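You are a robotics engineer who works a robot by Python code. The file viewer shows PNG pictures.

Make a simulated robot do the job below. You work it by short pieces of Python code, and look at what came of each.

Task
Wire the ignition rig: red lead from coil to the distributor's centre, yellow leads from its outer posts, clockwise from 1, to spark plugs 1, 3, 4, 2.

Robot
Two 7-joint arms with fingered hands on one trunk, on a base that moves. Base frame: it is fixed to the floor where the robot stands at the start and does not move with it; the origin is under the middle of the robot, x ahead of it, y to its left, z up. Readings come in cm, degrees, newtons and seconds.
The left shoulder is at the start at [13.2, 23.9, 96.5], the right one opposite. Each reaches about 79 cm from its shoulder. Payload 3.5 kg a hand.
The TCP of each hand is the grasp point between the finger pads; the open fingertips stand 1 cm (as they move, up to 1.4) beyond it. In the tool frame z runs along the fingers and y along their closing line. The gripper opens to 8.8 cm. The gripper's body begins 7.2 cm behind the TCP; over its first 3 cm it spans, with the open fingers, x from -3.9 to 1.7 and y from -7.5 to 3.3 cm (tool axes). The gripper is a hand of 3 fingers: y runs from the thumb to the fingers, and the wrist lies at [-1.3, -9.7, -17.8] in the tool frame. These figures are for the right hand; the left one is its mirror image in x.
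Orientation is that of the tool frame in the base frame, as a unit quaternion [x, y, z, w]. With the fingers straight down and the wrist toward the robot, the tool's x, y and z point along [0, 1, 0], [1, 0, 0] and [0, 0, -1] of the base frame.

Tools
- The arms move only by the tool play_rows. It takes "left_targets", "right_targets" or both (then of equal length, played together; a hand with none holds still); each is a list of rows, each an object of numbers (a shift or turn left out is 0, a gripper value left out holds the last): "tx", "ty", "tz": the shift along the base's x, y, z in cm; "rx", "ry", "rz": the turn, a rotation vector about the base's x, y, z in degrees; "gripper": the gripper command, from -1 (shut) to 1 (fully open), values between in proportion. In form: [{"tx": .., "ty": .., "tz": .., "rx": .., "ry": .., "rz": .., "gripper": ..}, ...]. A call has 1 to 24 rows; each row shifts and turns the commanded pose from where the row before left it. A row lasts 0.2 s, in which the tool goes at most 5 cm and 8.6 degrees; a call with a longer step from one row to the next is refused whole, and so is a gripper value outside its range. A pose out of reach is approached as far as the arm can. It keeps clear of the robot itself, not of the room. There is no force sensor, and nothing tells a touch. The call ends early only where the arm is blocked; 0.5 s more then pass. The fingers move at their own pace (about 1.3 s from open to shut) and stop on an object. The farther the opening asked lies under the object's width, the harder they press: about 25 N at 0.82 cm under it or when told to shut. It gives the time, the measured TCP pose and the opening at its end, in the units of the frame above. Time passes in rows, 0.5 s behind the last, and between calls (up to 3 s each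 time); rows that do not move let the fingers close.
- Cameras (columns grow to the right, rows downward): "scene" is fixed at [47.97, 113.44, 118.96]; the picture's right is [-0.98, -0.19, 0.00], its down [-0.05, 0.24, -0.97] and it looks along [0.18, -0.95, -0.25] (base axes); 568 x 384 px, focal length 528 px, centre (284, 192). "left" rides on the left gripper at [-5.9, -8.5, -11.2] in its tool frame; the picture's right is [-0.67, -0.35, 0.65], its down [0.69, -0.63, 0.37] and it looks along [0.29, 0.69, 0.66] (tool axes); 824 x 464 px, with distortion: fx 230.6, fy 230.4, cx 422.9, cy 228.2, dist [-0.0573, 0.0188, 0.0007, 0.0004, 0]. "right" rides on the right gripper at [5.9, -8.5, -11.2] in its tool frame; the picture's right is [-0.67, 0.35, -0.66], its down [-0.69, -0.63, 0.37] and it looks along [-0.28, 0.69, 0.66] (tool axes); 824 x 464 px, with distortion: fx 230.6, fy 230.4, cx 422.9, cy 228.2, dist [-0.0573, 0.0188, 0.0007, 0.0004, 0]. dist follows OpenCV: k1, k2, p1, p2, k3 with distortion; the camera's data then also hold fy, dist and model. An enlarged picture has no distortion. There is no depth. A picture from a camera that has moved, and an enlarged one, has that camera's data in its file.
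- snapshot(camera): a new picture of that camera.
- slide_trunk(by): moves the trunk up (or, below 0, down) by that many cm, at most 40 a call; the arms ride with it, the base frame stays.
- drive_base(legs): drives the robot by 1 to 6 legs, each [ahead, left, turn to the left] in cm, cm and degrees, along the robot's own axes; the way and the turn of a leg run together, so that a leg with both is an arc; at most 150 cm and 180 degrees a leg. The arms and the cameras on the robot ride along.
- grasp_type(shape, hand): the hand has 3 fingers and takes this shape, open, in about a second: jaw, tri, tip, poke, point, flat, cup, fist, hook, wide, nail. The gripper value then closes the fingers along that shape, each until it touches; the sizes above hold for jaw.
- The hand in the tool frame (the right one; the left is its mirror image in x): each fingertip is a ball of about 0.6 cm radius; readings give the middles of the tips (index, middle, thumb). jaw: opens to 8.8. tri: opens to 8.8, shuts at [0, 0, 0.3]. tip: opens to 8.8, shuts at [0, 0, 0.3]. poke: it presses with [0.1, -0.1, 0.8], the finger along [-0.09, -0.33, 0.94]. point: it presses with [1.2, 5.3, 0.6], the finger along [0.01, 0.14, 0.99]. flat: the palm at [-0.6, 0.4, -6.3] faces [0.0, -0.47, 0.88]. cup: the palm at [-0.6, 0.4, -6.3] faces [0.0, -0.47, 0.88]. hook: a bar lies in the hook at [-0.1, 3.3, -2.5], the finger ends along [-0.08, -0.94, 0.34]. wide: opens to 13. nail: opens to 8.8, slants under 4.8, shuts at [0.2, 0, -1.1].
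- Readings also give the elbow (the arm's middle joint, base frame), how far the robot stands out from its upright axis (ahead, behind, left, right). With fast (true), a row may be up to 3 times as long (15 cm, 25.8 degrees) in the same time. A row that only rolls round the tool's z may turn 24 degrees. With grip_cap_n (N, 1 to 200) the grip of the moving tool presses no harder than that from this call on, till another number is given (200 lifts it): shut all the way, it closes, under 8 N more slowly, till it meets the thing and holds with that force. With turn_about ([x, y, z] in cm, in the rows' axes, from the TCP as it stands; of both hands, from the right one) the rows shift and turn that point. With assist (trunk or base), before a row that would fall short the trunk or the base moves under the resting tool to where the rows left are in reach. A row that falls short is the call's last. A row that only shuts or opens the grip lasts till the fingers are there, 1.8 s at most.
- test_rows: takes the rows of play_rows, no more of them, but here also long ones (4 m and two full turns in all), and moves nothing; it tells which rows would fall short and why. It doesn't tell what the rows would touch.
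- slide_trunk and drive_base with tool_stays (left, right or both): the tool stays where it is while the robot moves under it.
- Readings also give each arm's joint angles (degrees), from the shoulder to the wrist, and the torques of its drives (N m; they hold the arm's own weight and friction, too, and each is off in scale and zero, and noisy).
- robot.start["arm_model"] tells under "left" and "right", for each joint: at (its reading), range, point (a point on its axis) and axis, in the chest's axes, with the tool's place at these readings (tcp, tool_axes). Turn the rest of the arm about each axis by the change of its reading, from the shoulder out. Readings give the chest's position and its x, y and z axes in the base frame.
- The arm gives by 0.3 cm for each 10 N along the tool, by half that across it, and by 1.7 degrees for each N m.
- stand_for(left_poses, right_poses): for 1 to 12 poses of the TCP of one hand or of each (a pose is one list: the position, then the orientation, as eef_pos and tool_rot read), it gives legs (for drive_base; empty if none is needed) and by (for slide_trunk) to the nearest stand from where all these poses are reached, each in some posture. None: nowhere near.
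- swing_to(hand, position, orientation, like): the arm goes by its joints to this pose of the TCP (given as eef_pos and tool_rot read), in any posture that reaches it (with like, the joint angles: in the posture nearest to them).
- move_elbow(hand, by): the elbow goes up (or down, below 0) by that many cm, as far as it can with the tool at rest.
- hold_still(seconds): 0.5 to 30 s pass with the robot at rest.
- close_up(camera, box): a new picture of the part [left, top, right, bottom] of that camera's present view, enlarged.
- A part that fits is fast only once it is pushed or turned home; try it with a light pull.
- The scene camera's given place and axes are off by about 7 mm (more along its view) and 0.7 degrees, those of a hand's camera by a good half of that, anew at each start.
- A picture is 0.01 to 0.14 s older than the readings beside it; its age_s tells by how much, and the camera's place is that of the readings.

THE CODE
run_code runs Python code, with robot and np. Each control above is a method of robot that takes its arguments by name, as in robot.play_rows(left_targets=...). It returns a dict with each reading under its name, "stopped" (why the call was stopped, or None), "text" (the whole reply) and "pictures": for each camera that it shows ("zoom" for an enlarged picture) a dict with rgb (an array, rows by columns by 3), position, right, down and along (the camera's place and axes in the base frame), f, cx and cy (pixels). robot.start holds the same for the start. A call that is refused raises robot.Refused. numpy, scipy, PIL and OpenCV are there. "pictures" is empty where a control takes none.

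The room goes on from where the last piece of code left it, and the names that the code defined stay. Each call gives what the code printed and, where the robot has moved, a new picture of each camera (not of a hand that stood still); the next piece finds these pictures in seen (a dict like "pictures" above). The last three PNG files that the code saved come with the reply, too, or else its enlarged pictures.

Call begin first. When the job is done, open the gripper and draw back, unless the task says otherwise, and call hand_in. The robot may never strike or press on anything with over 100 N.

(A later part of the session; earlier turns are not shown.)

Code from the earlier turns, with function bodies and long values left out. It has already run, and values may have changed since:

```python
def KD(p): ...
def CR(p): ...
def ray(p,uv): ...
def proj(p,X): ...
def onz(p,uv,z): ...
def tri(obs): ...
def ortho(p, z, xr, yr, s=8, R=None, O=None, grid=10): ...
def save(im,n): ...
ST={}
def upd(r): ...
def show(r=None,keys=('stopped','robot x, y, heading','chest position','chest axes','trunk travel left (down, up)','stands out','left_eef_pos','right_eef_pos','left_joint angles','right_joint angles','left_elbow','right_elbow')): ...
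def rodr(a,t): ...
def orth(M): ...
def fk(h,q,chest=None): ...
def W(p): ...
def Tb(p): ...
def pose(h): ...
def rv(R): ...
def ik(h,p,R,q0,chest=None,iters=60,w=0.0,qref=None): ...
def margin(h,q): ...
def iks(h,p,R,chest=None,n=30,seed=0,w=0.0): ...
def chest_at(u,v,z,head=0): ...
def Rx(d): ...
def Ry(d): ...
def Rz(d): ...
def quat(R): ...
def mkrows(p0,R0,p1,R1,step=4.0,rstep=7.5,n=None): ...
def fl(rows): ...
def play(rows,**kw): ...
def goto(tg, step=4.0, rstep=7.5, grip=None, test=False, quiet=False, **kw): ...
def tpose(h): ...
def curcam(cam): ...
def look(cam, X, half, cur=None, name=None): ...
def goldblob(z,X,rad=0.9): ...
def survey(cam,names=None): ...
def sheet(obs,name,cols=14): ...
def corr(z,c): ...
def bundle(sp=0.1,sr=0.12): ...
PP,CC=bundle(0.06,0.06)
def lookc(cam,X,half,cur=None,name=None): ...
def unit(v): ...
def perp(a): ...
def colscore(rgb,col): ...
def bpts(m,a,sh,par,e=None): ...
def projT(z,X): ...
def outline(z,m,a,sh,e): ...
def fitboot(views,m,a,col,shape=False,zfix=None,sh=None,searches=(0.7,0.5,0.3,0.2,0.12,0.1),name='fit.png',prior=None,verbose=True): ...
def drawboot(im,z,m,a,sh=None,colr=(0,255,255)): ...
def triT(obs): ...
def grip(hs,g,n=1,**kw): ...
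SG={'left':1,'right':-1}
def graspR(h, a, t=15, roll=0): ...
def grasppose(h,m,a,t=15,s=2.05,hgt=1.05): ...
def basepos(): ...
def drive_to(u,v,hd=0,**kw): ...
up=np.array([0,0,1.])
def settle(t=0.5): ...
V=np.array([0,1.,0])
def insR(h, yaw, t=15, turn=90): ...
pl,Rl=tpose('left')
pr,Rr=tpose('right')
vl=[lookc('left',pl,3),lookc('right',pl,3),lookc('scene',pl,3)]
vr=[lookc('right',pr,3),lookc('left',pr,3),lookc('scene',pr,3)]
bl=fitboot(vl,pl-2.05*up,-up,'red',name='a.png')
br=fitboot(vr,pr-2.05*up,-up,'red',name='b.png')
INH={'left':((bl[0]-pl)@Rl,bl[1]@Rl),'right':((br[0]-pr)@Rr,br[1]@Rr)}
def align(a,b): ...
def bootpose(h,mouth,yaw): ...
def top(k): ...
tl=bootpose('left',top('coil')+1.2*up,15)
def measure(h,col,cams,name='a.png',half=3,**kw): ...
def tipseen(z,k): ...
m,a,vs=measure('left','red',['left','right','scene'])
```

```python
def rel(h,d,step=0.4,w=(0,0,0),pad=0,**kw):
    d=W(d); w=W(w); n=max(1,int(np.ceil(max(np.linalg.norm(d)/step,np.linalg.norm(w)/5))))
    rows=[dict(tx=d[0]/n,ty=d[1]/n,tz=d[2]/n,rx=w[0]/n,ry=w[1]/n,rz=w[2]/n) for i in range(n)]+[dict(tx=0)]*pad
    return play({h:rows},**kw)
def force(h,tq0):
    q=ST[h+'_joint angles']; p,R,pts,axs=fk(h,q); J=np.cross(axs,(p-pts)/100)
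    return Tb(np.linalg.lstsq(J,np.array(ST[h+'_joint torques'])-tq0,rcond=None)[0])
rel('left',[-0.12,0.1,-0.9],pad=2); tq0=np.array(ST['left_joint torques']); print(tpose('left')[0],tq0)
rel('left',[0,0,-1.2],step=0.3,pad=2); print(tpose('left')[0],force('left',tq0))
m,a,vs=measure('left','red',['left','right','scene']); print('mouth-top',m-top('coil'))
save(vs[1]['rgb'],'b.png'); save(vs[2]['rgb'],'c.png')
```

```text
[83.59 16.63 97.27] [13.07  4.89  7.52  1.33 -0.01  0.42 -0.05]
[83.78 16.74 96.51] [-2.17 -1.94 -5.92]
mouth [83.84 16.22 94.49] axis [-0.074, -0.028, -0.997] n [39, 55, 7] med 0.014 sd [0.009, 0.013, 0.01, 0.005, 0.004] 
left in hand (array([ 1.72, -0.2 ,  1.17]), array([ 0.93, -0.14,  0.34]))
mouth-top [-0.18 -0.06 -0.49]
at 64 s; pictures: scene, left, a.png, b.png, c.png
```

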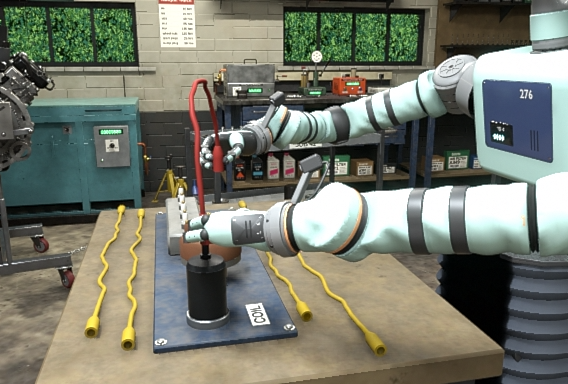

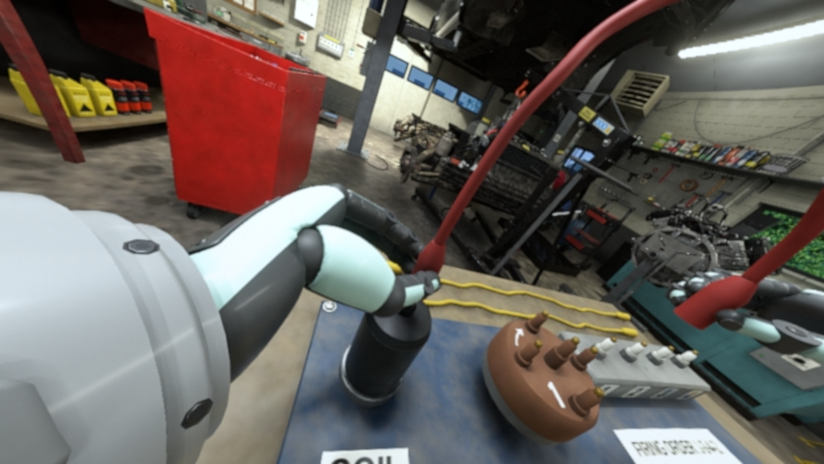

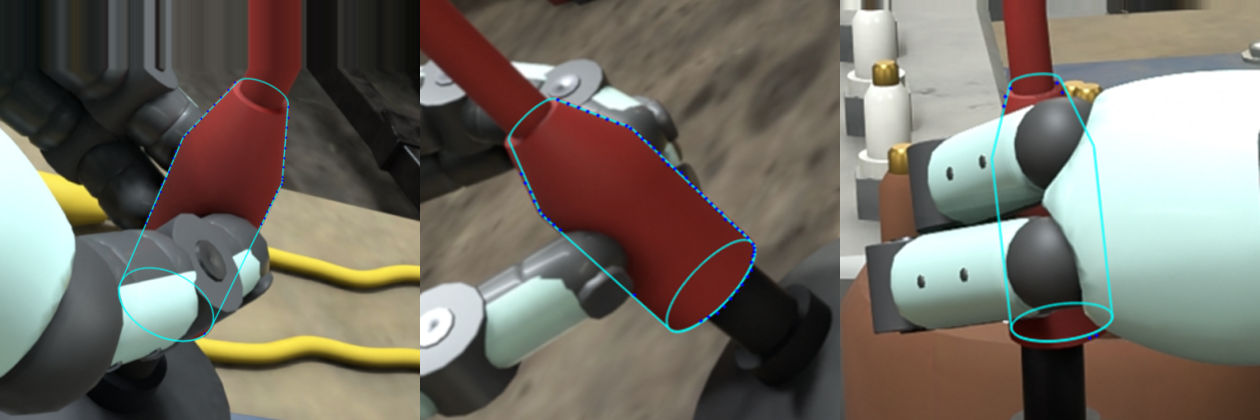

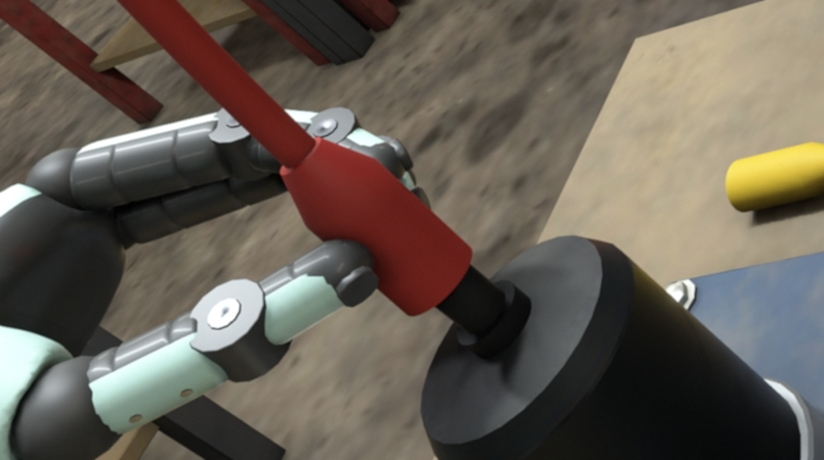

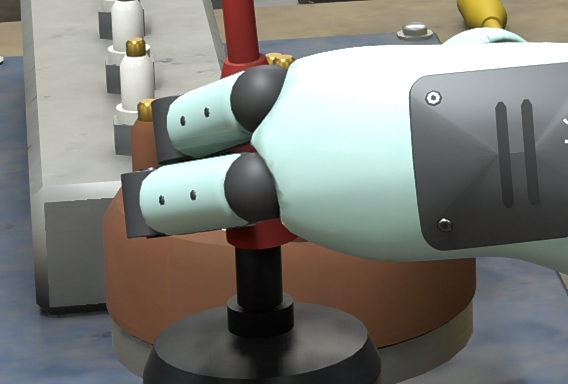

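```python
rel('left',[0.2,0,0.0],pad=2); print(tpose('left')[0],force('left',tq0))
m,a,vs=measure('left','red',['left','right','scene']); print('mouth-top',m-top('coil'))
rel('left',[0,0,-0.4],step=0.2,pad=2); print(tpose('left')[0],force('left',tq0))
m,a,vs=measure('left','red',['left','right','scene']); print('mouth-top',m-top('coil'))
save(vs[1]['rgb'],'b.png'); save(vs[2]['rgb'],'c.png')
```

```text
[83.89 16.71 96.38] [-3.14 -0.94 -2.34]
mouth [83.91 16.29 94.43] axis [-0.112, -0.001, -0.994] n [45, 55, 7] med 0.014 sd [0.008, 0.01, 0.009, 0.004, 0.003] 
left in hand (array([ 1.69, -0.21,  1.04]), array([ 0.94, -0.17,  0.3 ]))
mouth-top [-0.11  0.02 -0.54]
[84.01 16.78 96.05] [ 0.17 -2.67 -4.19]
mouth [83.95 16.27 94.1 ] axis [-0.11, -0.002, -0.994] n [43, 59, 5] med 0.018 sd [0.008, 0.01, 0.008, 0.004, 0.003] 
left in hand (array([ 1.66, -0.31,  1.11]), array([ 0.94, -0.17,  0.31]))
mouth-top [-0.07 -0.01 -0.88]
at 66 s; pictures: scene, left, a.png, b.png, c.png
```

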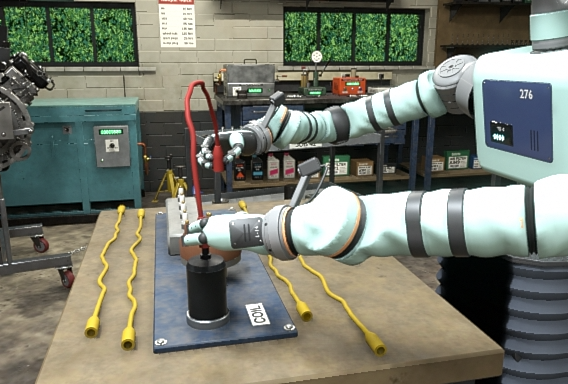

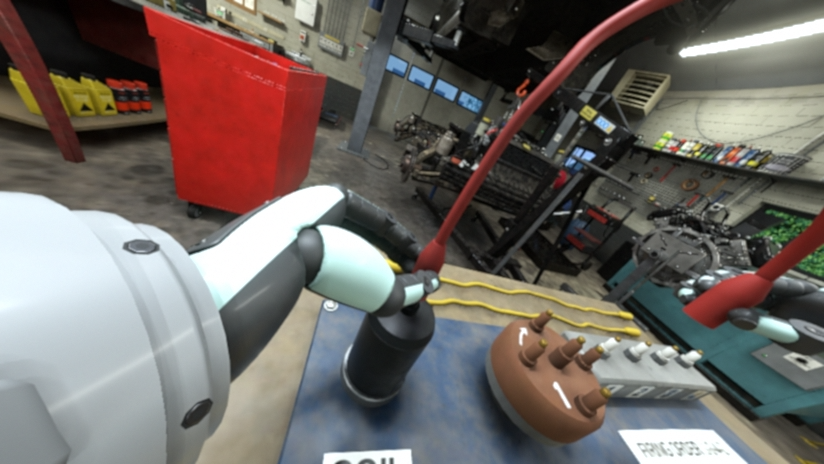

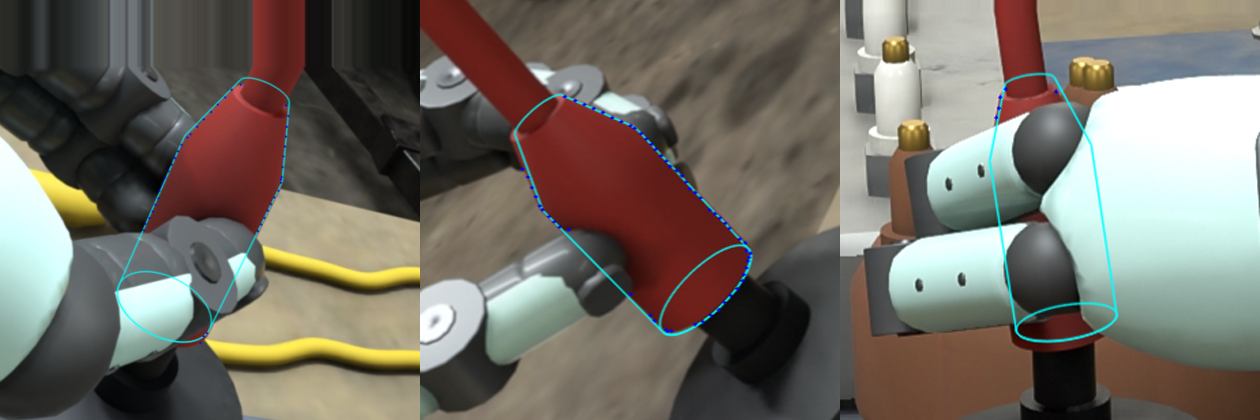

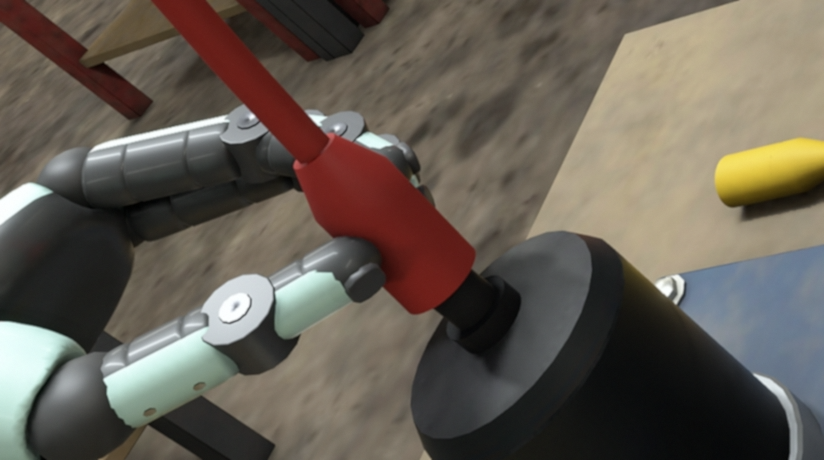

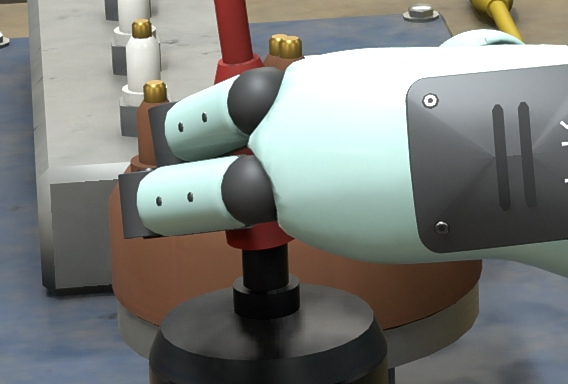

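```python
rel('left',[-0.15,0,-0.6],step=0.2,pad=2); print(tpose('left')[0],force('left',tq0))
m,a,vs=measure('left','red',['left','right','scene']); print('mouth-top',m-top('coil'))
rel('left',[0,0,-0.6],step=0.2,pad=2); print(tpose('left')[0],force('left',tq0))
m,a,vs=measure('left','red',['left','right','scene']); print('mouth-top',m-top('coil'))
save(vs[1]['rgb'],'b.png'); save(vs[2]['rgb'],'c.png')
```

```text
[83.7  16.75 95.43] [-1.13 -2.37 -6.36]
mouth [83.96 16.3  93.44] axis [0.027, -0.011, -1.0] n [38, 65, 9] med 0.017 sd [0.008, 0.012, 0.008, 0.005, 0.003] 
left in hand (array([1.71, 0.01, 1.15]), array([ 0.93, -0.04,  0.35]))
mouth-top [-0.06  0.03 -1.54]
[83.69 16.94 95.09] [ -1.81  -2.24 -12.72]
mouth [83.92 16.2  93.28] axis [-0.002, -0.045, -0.999] n [32, 65, 14] med 0.016 sd [0.009, 0.013, 0.007, 0.005, 0.003] 
left in hand (array([ 1.45, -0.08,  1.33]), array([ 0.93, -0.07,  0.37]))
mouth-top [-0.1  -0.07 -1.7 ]
at 68 s; pictures: scene, left, a.png, b.png, c.png
```

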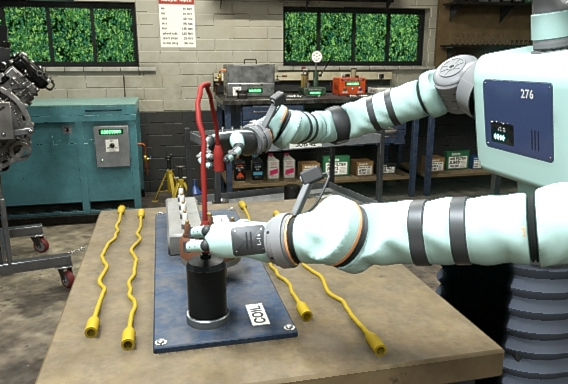

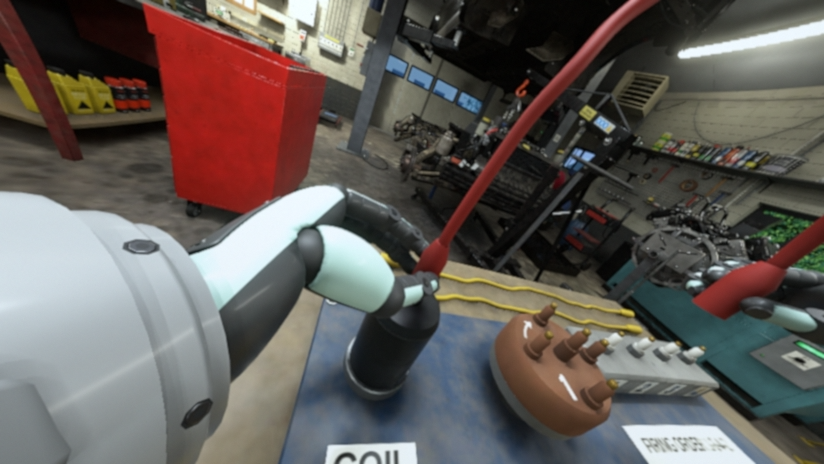

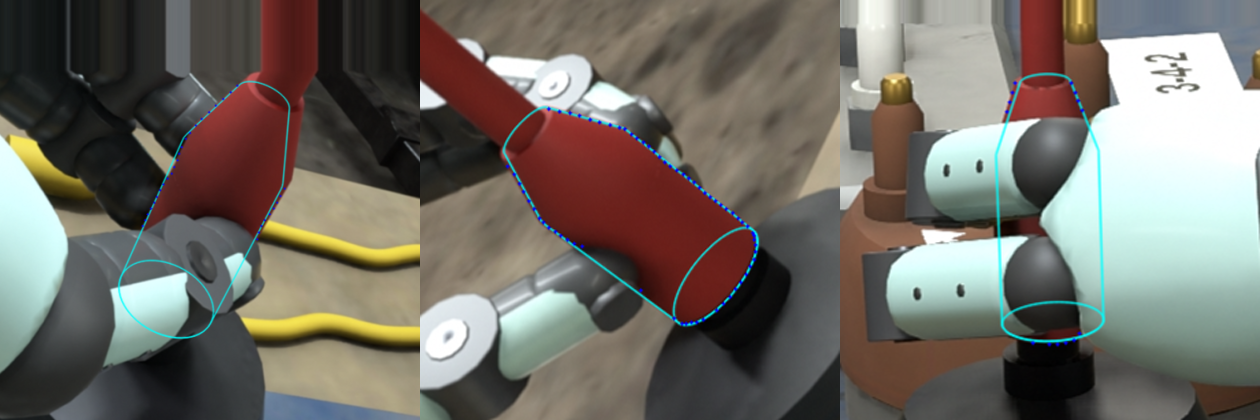

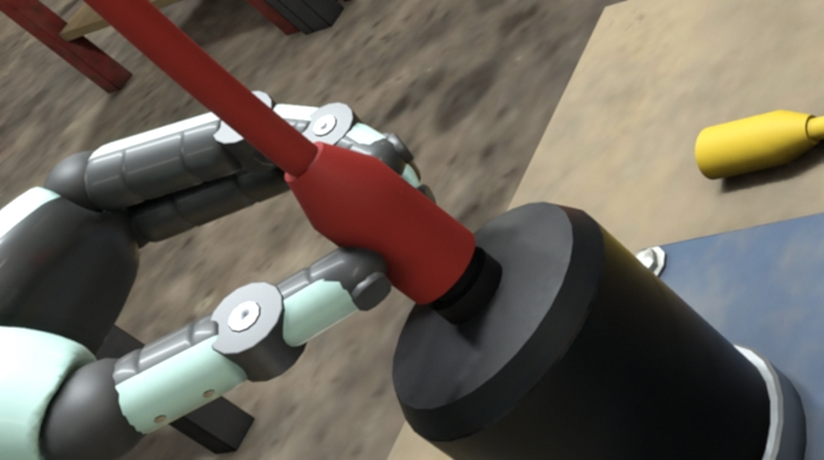

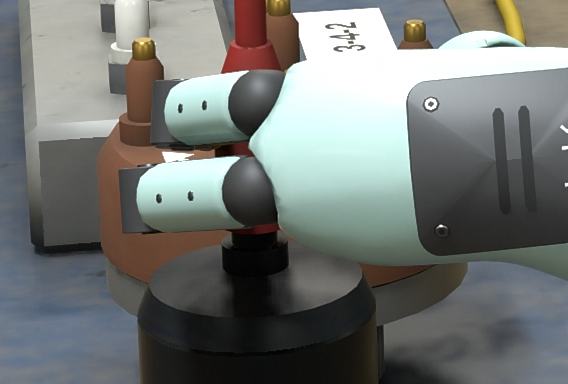

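```python
rel('left',[0.03,-0.2,-0.5],step=0.2,pad=2); print(tpose('left')[0],force('left',tq0),ST['left_fingertips'],ST['left_gripper_width'])
m,a,vs=measure('left','red',['left','right','scene']); print('mouth-top',m-top('coil'))
save(vs[1]['rgb'],'b.png'); save(vs[2]['rgb'],'c.png')
```

```text
[83.74 16.86 94.66] [ -0.87  -5.44 -11.85] [[-0.53, 1.45, 0.28], [0.82, 1.13, 0.35], [-0.17, -0.85, 0.05]] 1.44
mouth [84.09 16.27 92.95] axis [-0.027, 0.032, -0.999] n [43, 59, 11] med 0.013 sd [0.008, 0.01, 0.008, 0.004, 0.003] 
left in hand (array([1.4 , 0.08, 1.19]), array([ 0.95, -0.08,  0.3 ]))
mouth-top [ 0.07 -0.   -2.03]
at 69 s; pictures: scene, left, a.png, b.png, c.png
```

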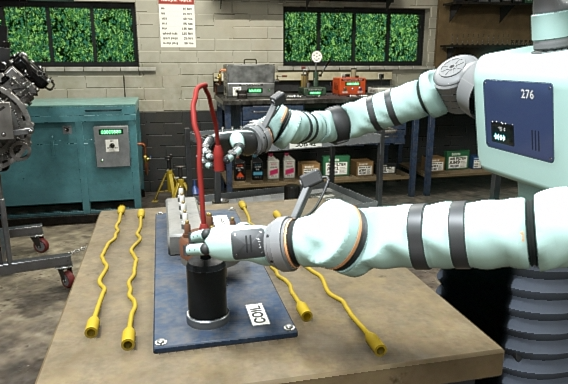

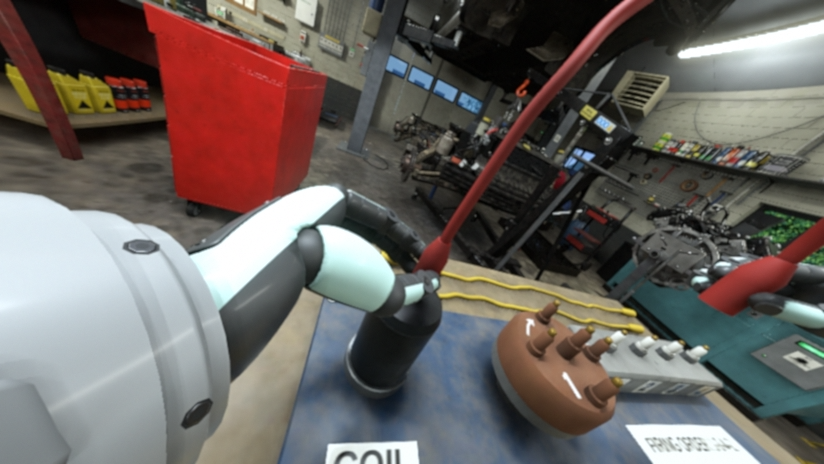

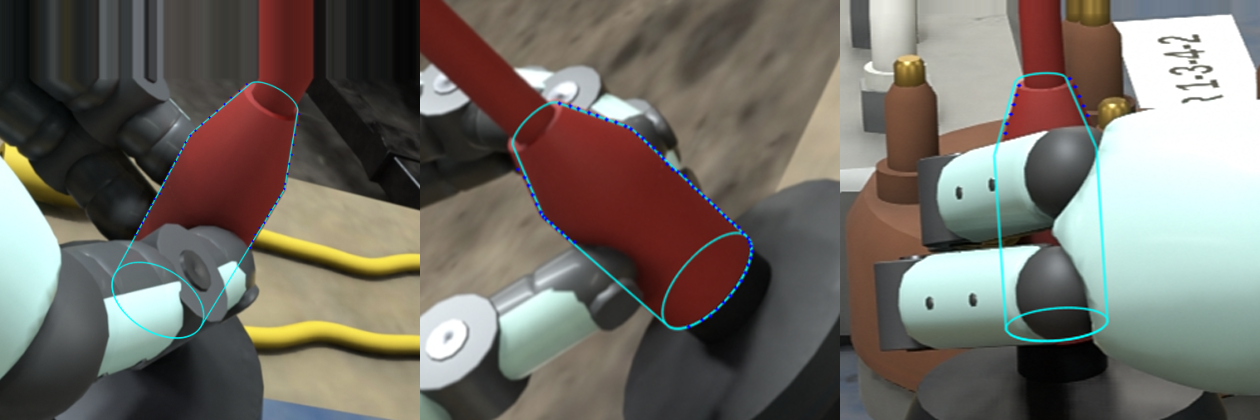

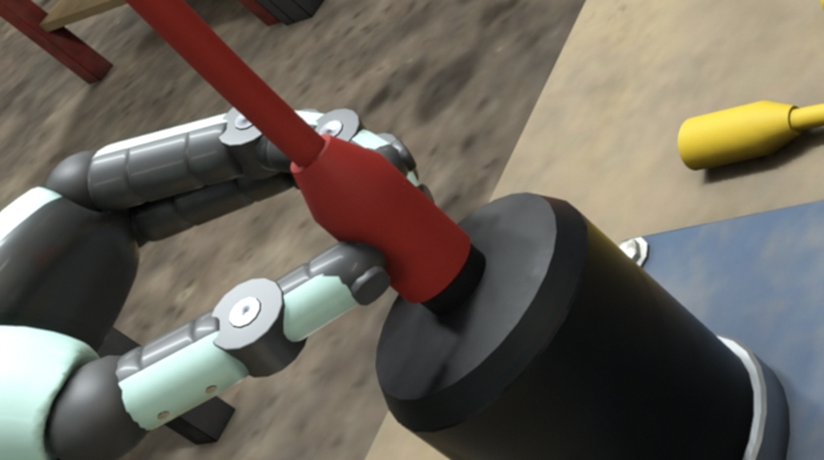

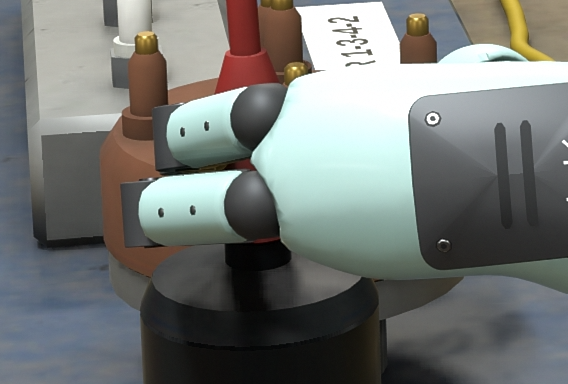

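```python
rel('left',[0,0,-0.25],step=0.2,pad=2); print(tpose('left')[0],force('left',tq0))
m,a,vs=measure('left','red',['left','right','scene'],name=None); print('mouth-top',m-top('coil'))
rel('left',[0,0.1,1.0],step=0.25,pad=2); print(tpose('left')[0],force('left',tq0))
m,a,vs=measure('left','red',['left','right','scene'],name=None); print('mouth-top',m-top('coil'))
rel('left',[0,0,0.45],step=0.25,pad=2); print(tpose('left')[0],force('left',tq0))
m,a,vs=measure('left','red',['left','right','scene']); print('mouth-top',m-top('coil'))
save(vs[1]['rgb'],'b.png'); save(vs[2]['rgb'],'c.png')
```

```text
[83.77 16.86 94.4 ] [ -1.19  -6.37 -15.9 ]
mouth [84.06 16.22 92.89] axis [-0.008, 0.016, -1.0] n [44, 62, 13] med 0.013 sd [0.007, 0.008, 0.007, 0.003, 0.003] 
left in hand (array([1.2 , 0.02, 1.17]), array([ 0.95, -0.07,  0.31]))
mouth-top [ 0.04 -0.06 -2.09]
[83.79 16.88 94.74] [ 1.93 -3.87  0.91]
mouth [83.97 16.34 92.8 ] axis [-0.025, -0.018, -1.0] n [35, 57, 17] med 0.015 sd [0.01, 0.015, 0.005, 0.005, 0.004] 
left in hand (array([ 1.63, -0.08,  1.2 ]), array([ 0.93, -0.09,  0.35]))
mouth-top [-0.05  0.06 -2.17]
[83.73 16.77 94.86] [ 1.1  -4.2   5.34]
mouth [84.   16.3  92.79] axis [-0.01, 0.007, -1.0] n [38, 63, 14] med 0.010 sd [0.008, 0.011, 0.005, 0.004, 0.003] 
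left in hand (array([1.77, 0.03, 1.2 ]), array([ 0.94, -0.06,  0.33]))
mouth-top [-0.02  0.03 -2.19]
at 73 s; pictures: scene, a.png, b.png, c.png
```

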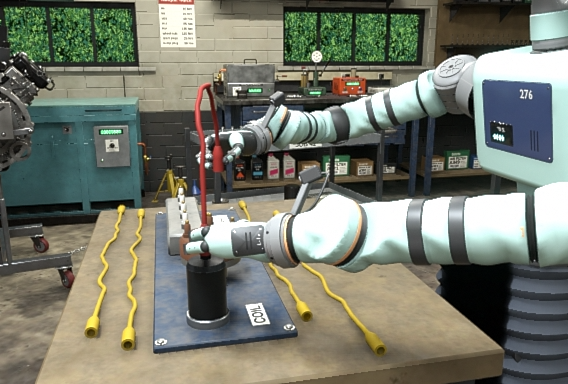

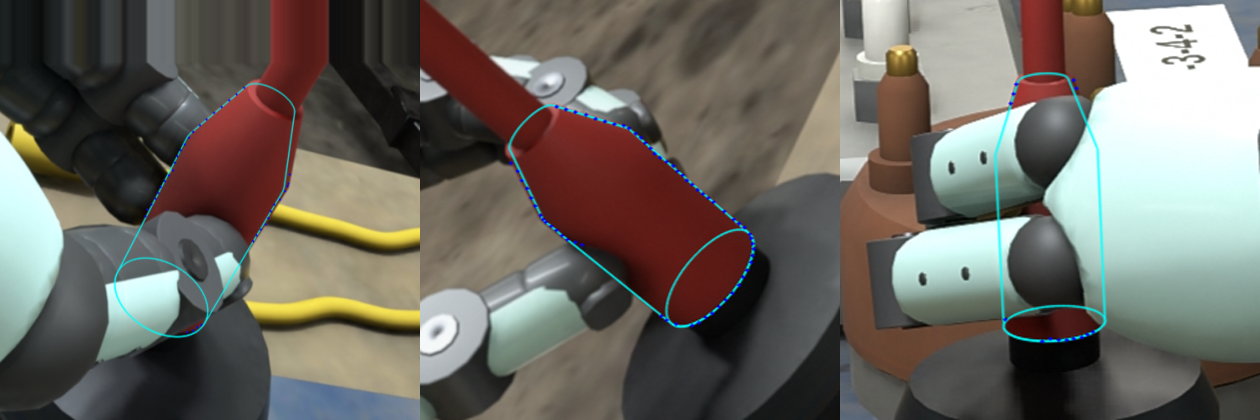

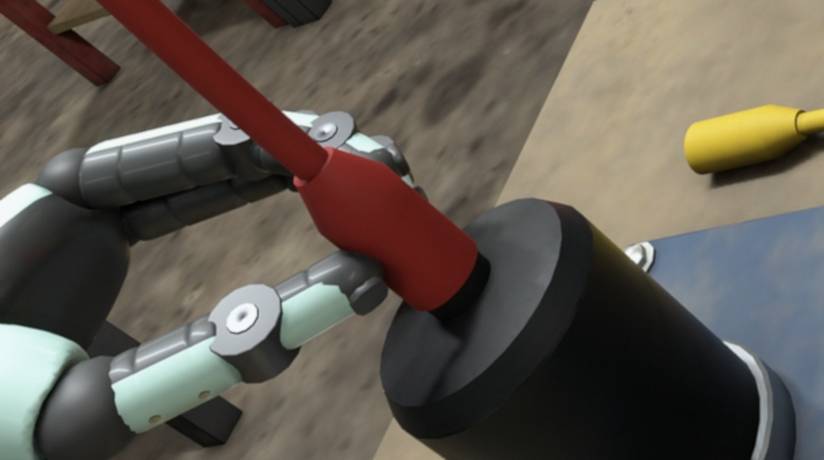

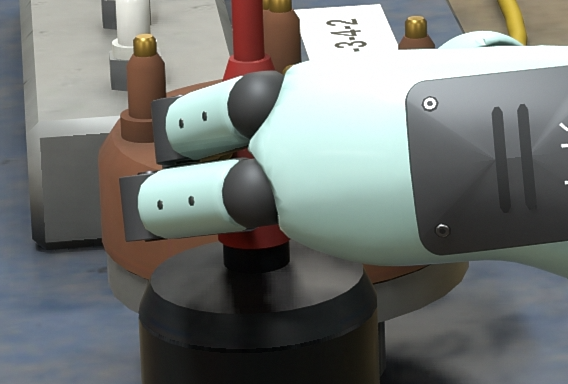

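```python
rel('left',[0,0,-0.35]); grip('left',-0.2,n=2)
p,R=tpose('left'); back=-unit([R[0,2],R[1,2],0])
goto({'left':(p+5*back+1.0*up,R)},step=1.5)
goto({'left':([72,22,98],insR('left',25))},step=3)
goto({'left':([71,12,96],insR('left',35))},step=3)
tr=bootpose('right',top('dC')+3*up,5); goto({'right':tr},step=1.5); settle()
m,a,vs=measure('right','red',['left','right','scene'],name=None); print('mouth-top',m-top('dC'))
tr=bootpose('right',top('dC')+0.8*up,5); goto({'right':tr},step=1); settle()
m,a,vs=measure('right','red',['left','right','scene']); print('mouth-top',m-top('dC'),[tipseen(z,'dC') for z in vs])
save(vs[0]['rgb'],'b.png'); save(vs[2]['rgb'],'c.png')
```

```text
left at [82.53 21.38 95.8 ] err [ 0.12  0.04 -0.06] rot err 0.00 q [ 63.  66. -65.  88.  39.   1. 117.] elb [ 44.  49. 108.] w 3.46
left at [71.84 22.07 98.1 ] err [-0.16  0.07  0.1 ] rot err 0.24 q [ 27.  65. -26. 120.  27. -29. 136.] elb [ 34.  52. 100.] w 3.46
left at [70.98 11.79 95.96] err [-0.02 -0.21 -0.04] rot err 0.23 q [ 28.  36. -30. 124.  11. -60. 142.] elb [36. 42. 90.] w 3.46
right at [81.99  0.42 98.83] err [-0.01 -0.15  0.07] rot err 0.74 q [ 71.  48. -65.  85.  46.  -8. 114.] elb [ 50. -36. 106.] w 1.29
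mouth [82.06  0.86 96.95] axis [0.029, 0.122, -0.992] n [47, 37, 32] med 0.021 sd [0.011, 0.009, 0.005, 0.004, 0.005] 
right in hand (array([-1.6 , -0.06,  0.78]), array([-0.92, -0.01,  0.39]))
mouth-top [0.06 0.06 2.94]
right at [82.15  0.87 96.58] err [ 0.12  0.17 -0.  ] rot err 0.27 q [ 76.  49. -72.  84.  49. -11. 114.] elb [ 51. -35. 108.] w 1.43
mouth [82.04  0.85 94.94] axis [0.038, -0.036, -0.999] n [48, 42, 40] med 0.015 sd [0.008, 0.007, 0.006, 0.003, 0.003] 
right in hand (array([-1.53, -0.11,  0.62]), array([-0.93,  0.03,  0.36]))
mouth-top [0.04 0.05 0.93] [array([-0.05, -0.04, -0.05]), None, array([ 0.09, -0.01,  0.02])]
at 82 s; pictures: scene, right, left, a.png, b.png, c.png
```

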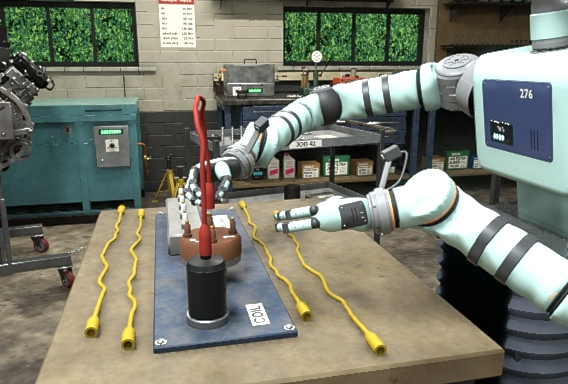

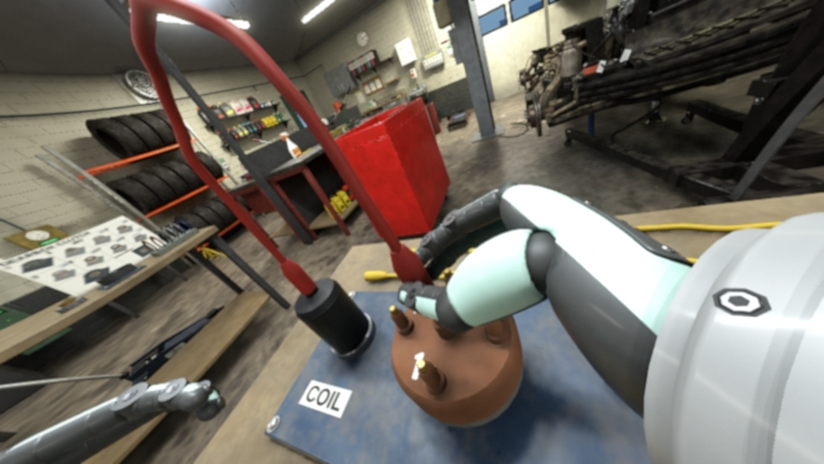

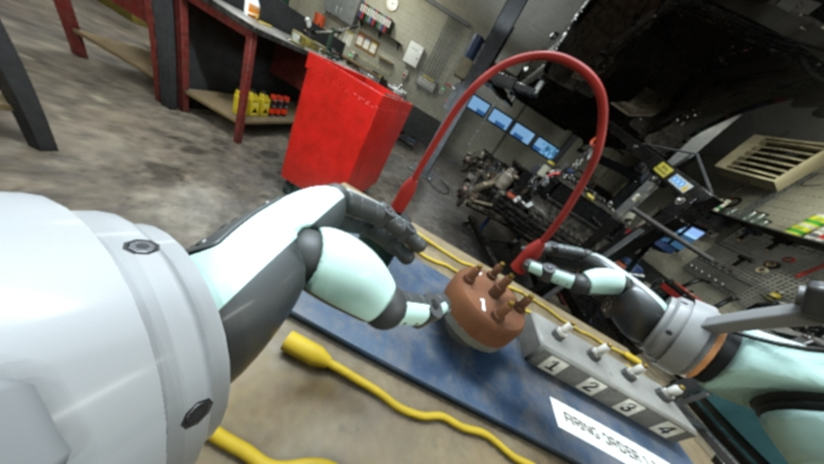

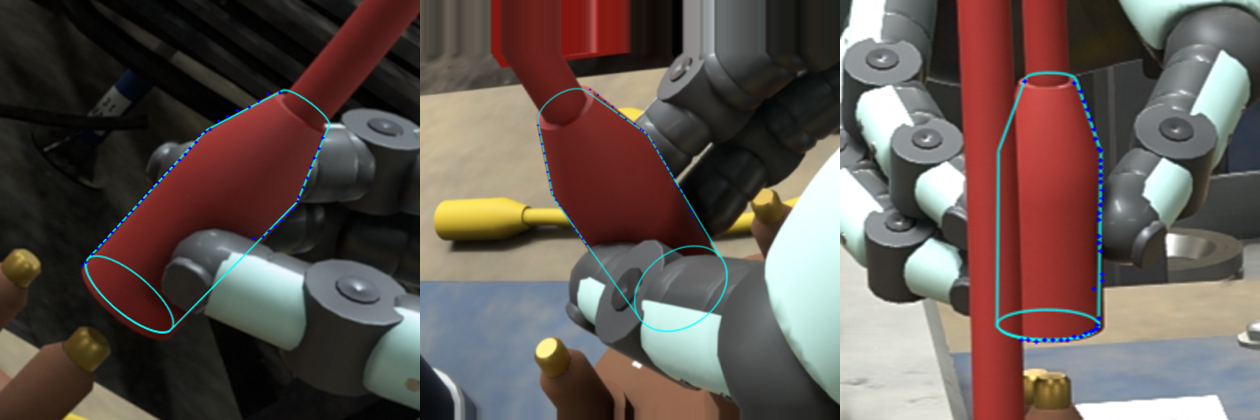

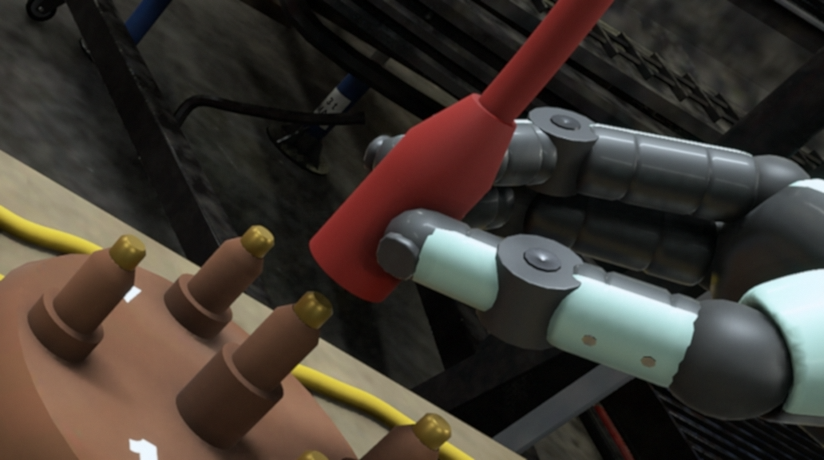

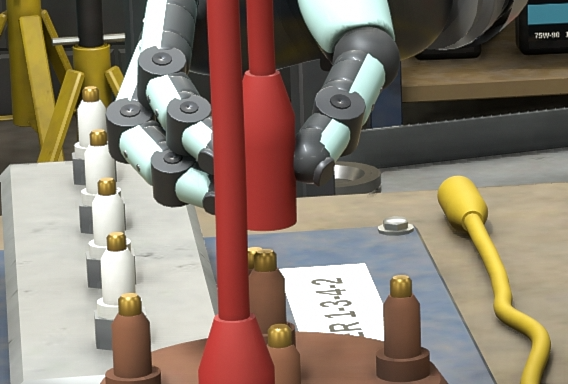

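```python
def push(h,k,col,cams,d,step=0.25,name='a.png',sv=True):
    rel(h,d,step=step,pad=2); F=force(h,TQ[h])
    m,a,vs=measure(h,col,cams,name=name); print('  -> mouth-top',m-top(k),'F',F,'w',ST[h+'_gripper_width'])
    if sv:
        for z,n in zip([z for z in vs if z['cam']!=h],('b.png','c.png')): save(z['rgb'],n)
    return m,a,vs
TQ={}
rel('right',[0.03,-0.03,-0.6],step=0.3,pad=2); TQ['right']=np.array(ST['right_joint torques'])
ALL=['left','right','scene']
m,a,vs=push('right','dC','red',ALL,[0,0,-1.5])
```

```text
mouth [82.12  0.77 93.06] axis [0.09, -0.029, -0.996] n [59, 39, 22] med 0.022 sd [0.008, 0.009, 0.011, 0.003, 0.003] 
right in hand (array([-1.09, -0.08,  0.7 ]), array([-0.93,  0.09,  0.37]))
  -> mouth-top [ 0.12 -0.02 -0.94] F [0.94 1.52 0.29] w 1.28
at 87 s; pictures: scene, right, a.png, b.png, c.png
```

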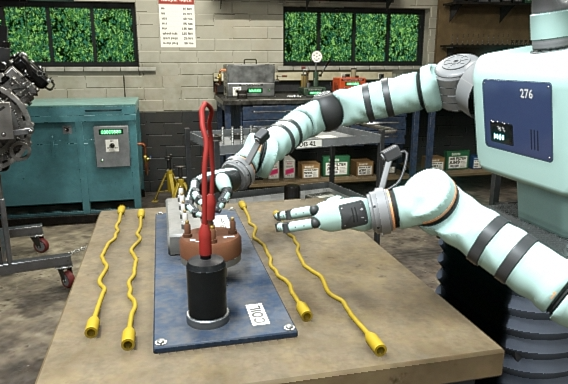

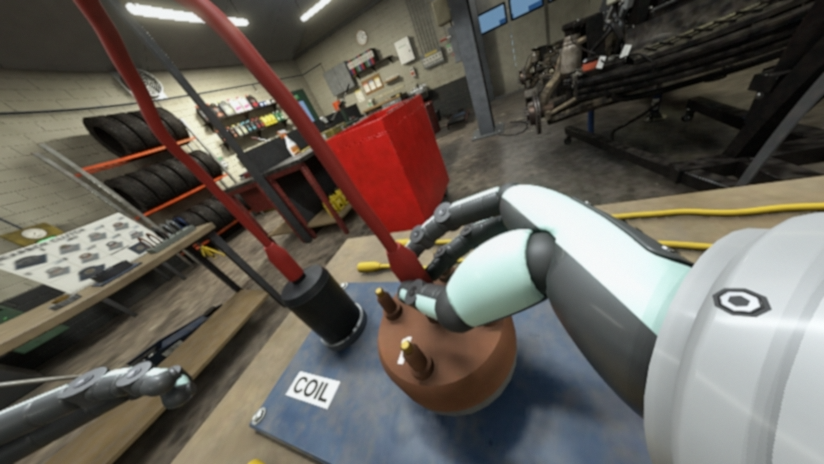

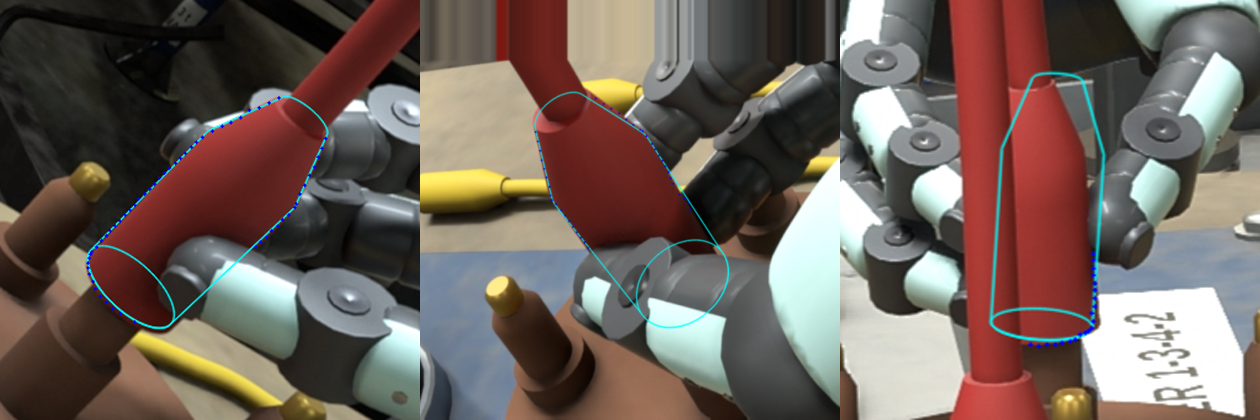

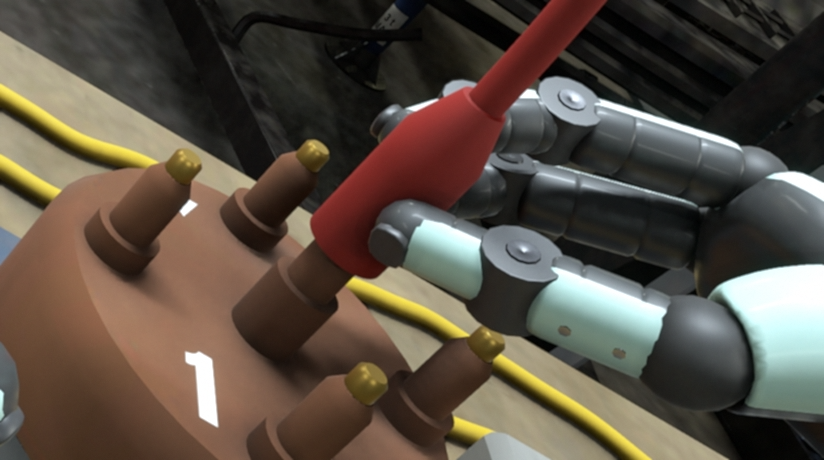

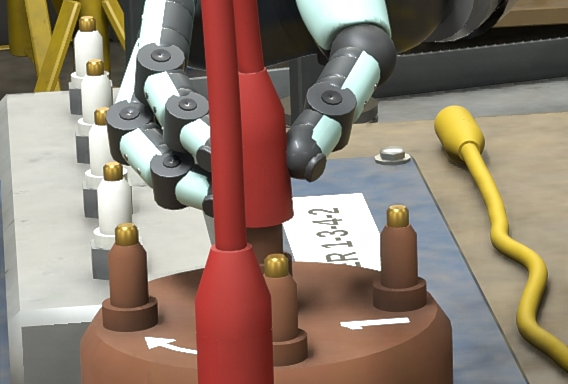

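```python
print(ST['right_fingertips'],ST['right_joint torques'],TQ['right'])
m,a,vs=push('right','dC','red',ALL,[-0.1,0,-0.8]); print(ST['right_fingertips'],ST['right_joint torques'])
```

```text
[[0.71, 1.19, 0.32], [-0.84, 1.08, 0.38], [0.29, -1.1, 0.11]] [15.26, 4.25, 6.38, 1.99, -0.13, 0.64, 0.12] [14.81  4.9   5.95  1.81 -0.08  0.41  0.1 ]
mouth [82.11  0.72 92.49] axis [0.078, -0.022, -0.997] n [57, 35, 36] med 0.034 sd [0.009, 0.01, 0.006, 0.004, 0.004] 
right in hand (array([-1.08,  0.15,  0.71]), array([-0.92,  0.07,  0.38]))
  -> mouth-top [ 0.11 -0.07 -1.52] F [-1.26  2.31 -2.69] w 1.36
[[0.75, 1.13, 0.22], [-0.92, 1.25, 0.3], [0.29, -1.08, 0.19]] [13.47, 3.09, 4.54, 2.71, 0.01, 0.35, 0.03]
at 89 s; pictures: scene, right, a.png, b.png, c.png
```

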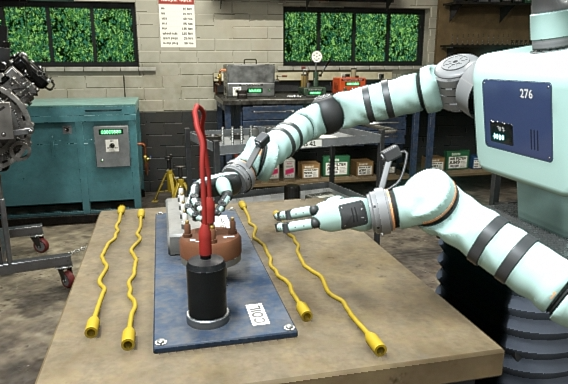

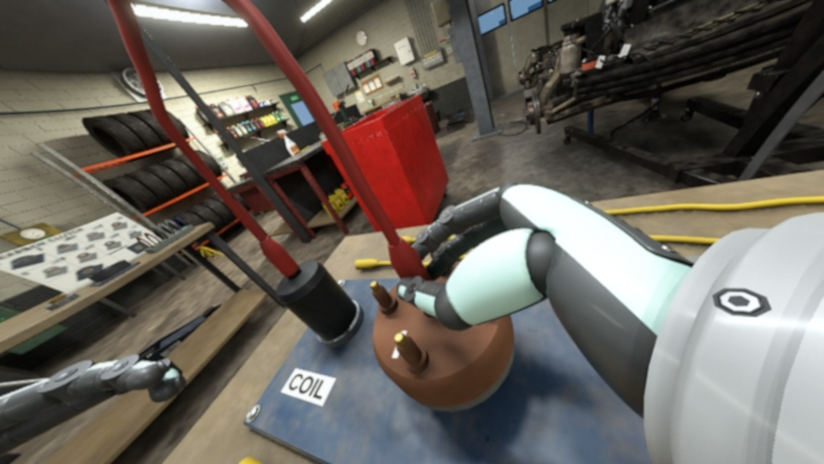

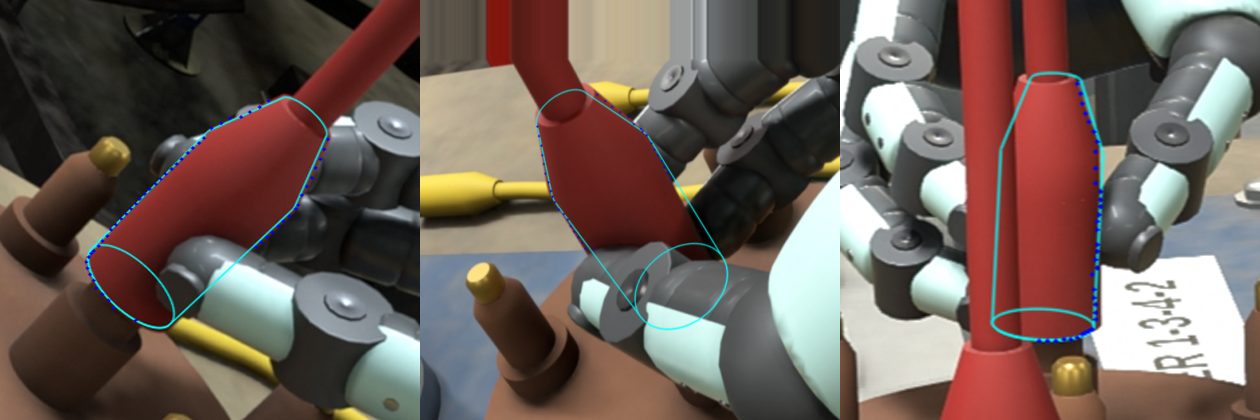

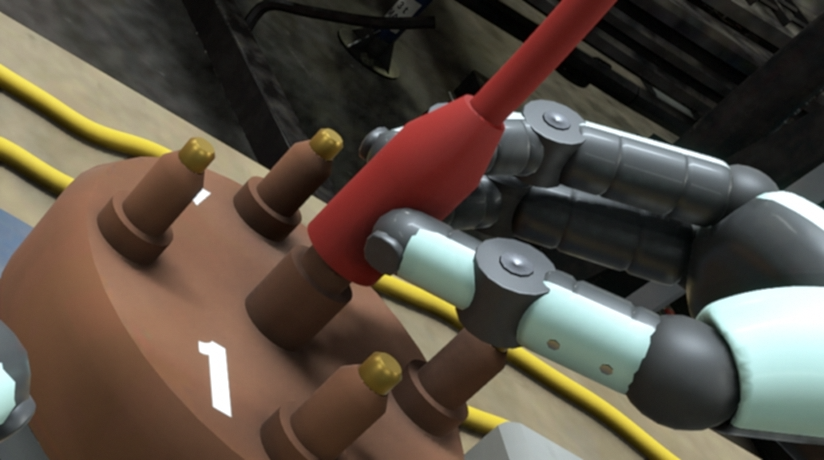

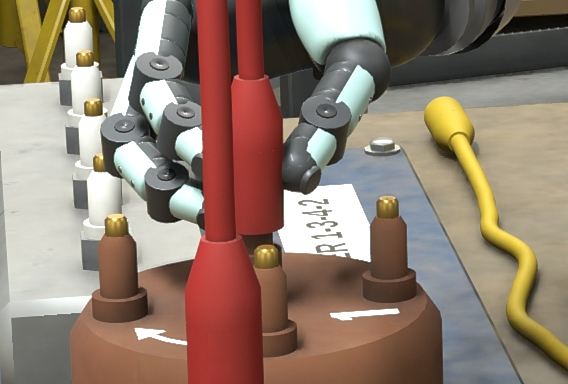

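```python
m,a,vs=push('right','dC','red',ALL,[0,0.05,-0.7]); print(ST['right_fingertips'],ST['right_joint torques'])
```

```text
mouth [82.06  0.71 92.26] axis [-0.032, -0.02, -0.999] n [59, 33, 42] med 0.023 sd [0.007, 0.009, 0.006, 0.004, 0.003] 
right in hand (array([-1.05, -0.06,  0.67]), array([-0.93, -0.04,  0.37]))
  -> mouth-top [ 0.07 -0.09 -1.74] F [ -0.84   6.01 -14.01] w 1.39
[[0.24, 1.16, 0.22], [-0.92, 1.07, 0.34], [0.37, -1.15, 0.12]] [7.69, 0.35, -0.8, 2.58, -0.15, -0.98, -0.3]
at 91 s; pictures: scene, a.png, b.png, c.png
```

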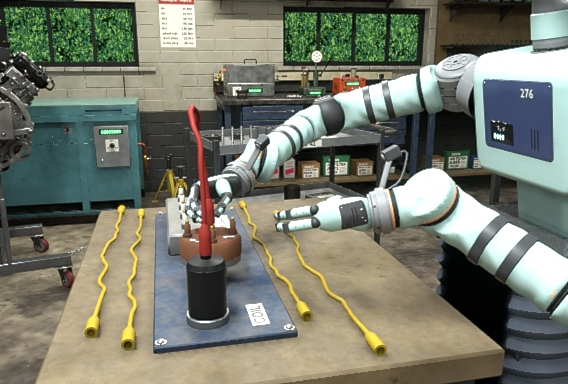

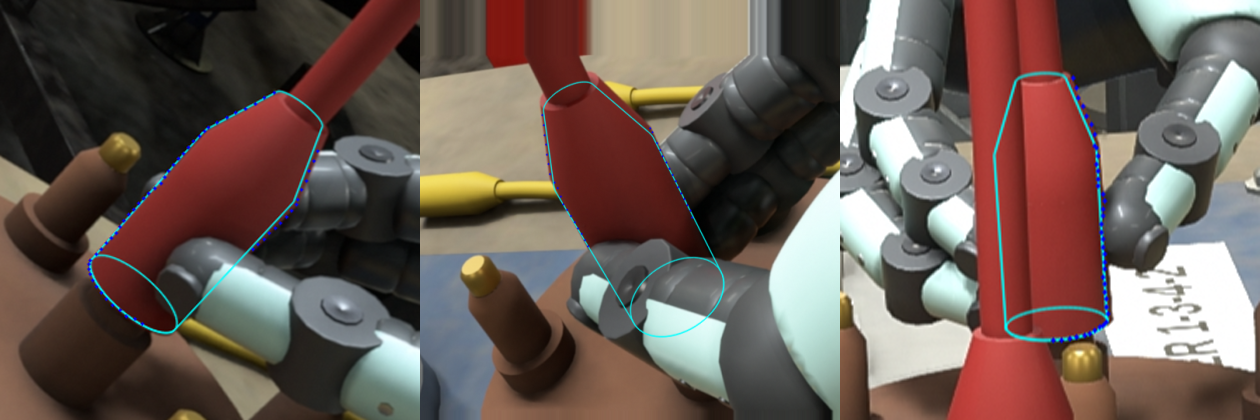

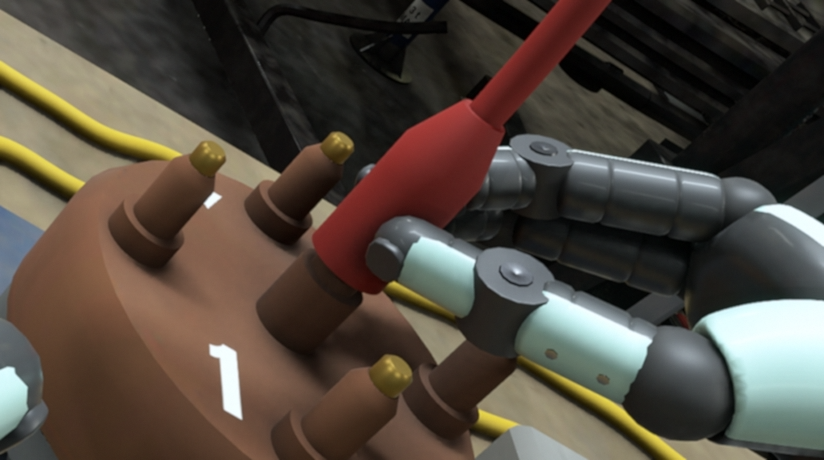

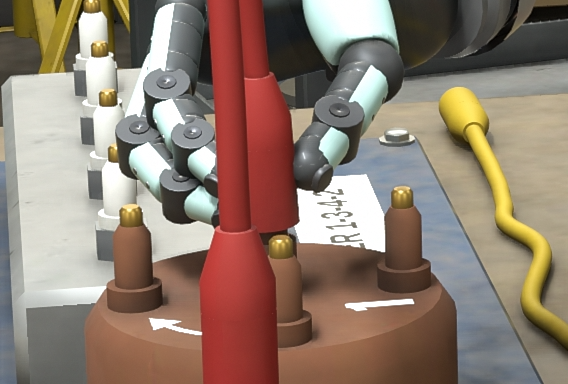

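```python
m,a,vs=push('right','dC','red',ALL,[-0.05,0.05,-0.55]); print(ST['right_fingertips'],ST['right_joint torques'])
```

```text
mouth [82.12  0.78 92.23] axis [0.0, -0.016, -1.0] n [59, 41, 35] med 0.036 sd [0.011, 0.007, 0.009, 0.003, 0.005] 
right in hand (array([-0.78,  0.06,  0.71]), array([-0.93, -0.01,  0.37]))
  -> mouth-top [ 0.12 -0.02 -1.78] F [ -0.73   8.01 -16.15] w 1.4
[[0.17, 1.11, 0.21], [-0.77, 1.15, 0.13], [-0.04, -1.0, 0.13]] [6.9, -0.86, -1.81, 3.0, -0.23, -1.35, -0.37]
at 92 s; pictures: scene, right, a.png, b.png, c.png
```

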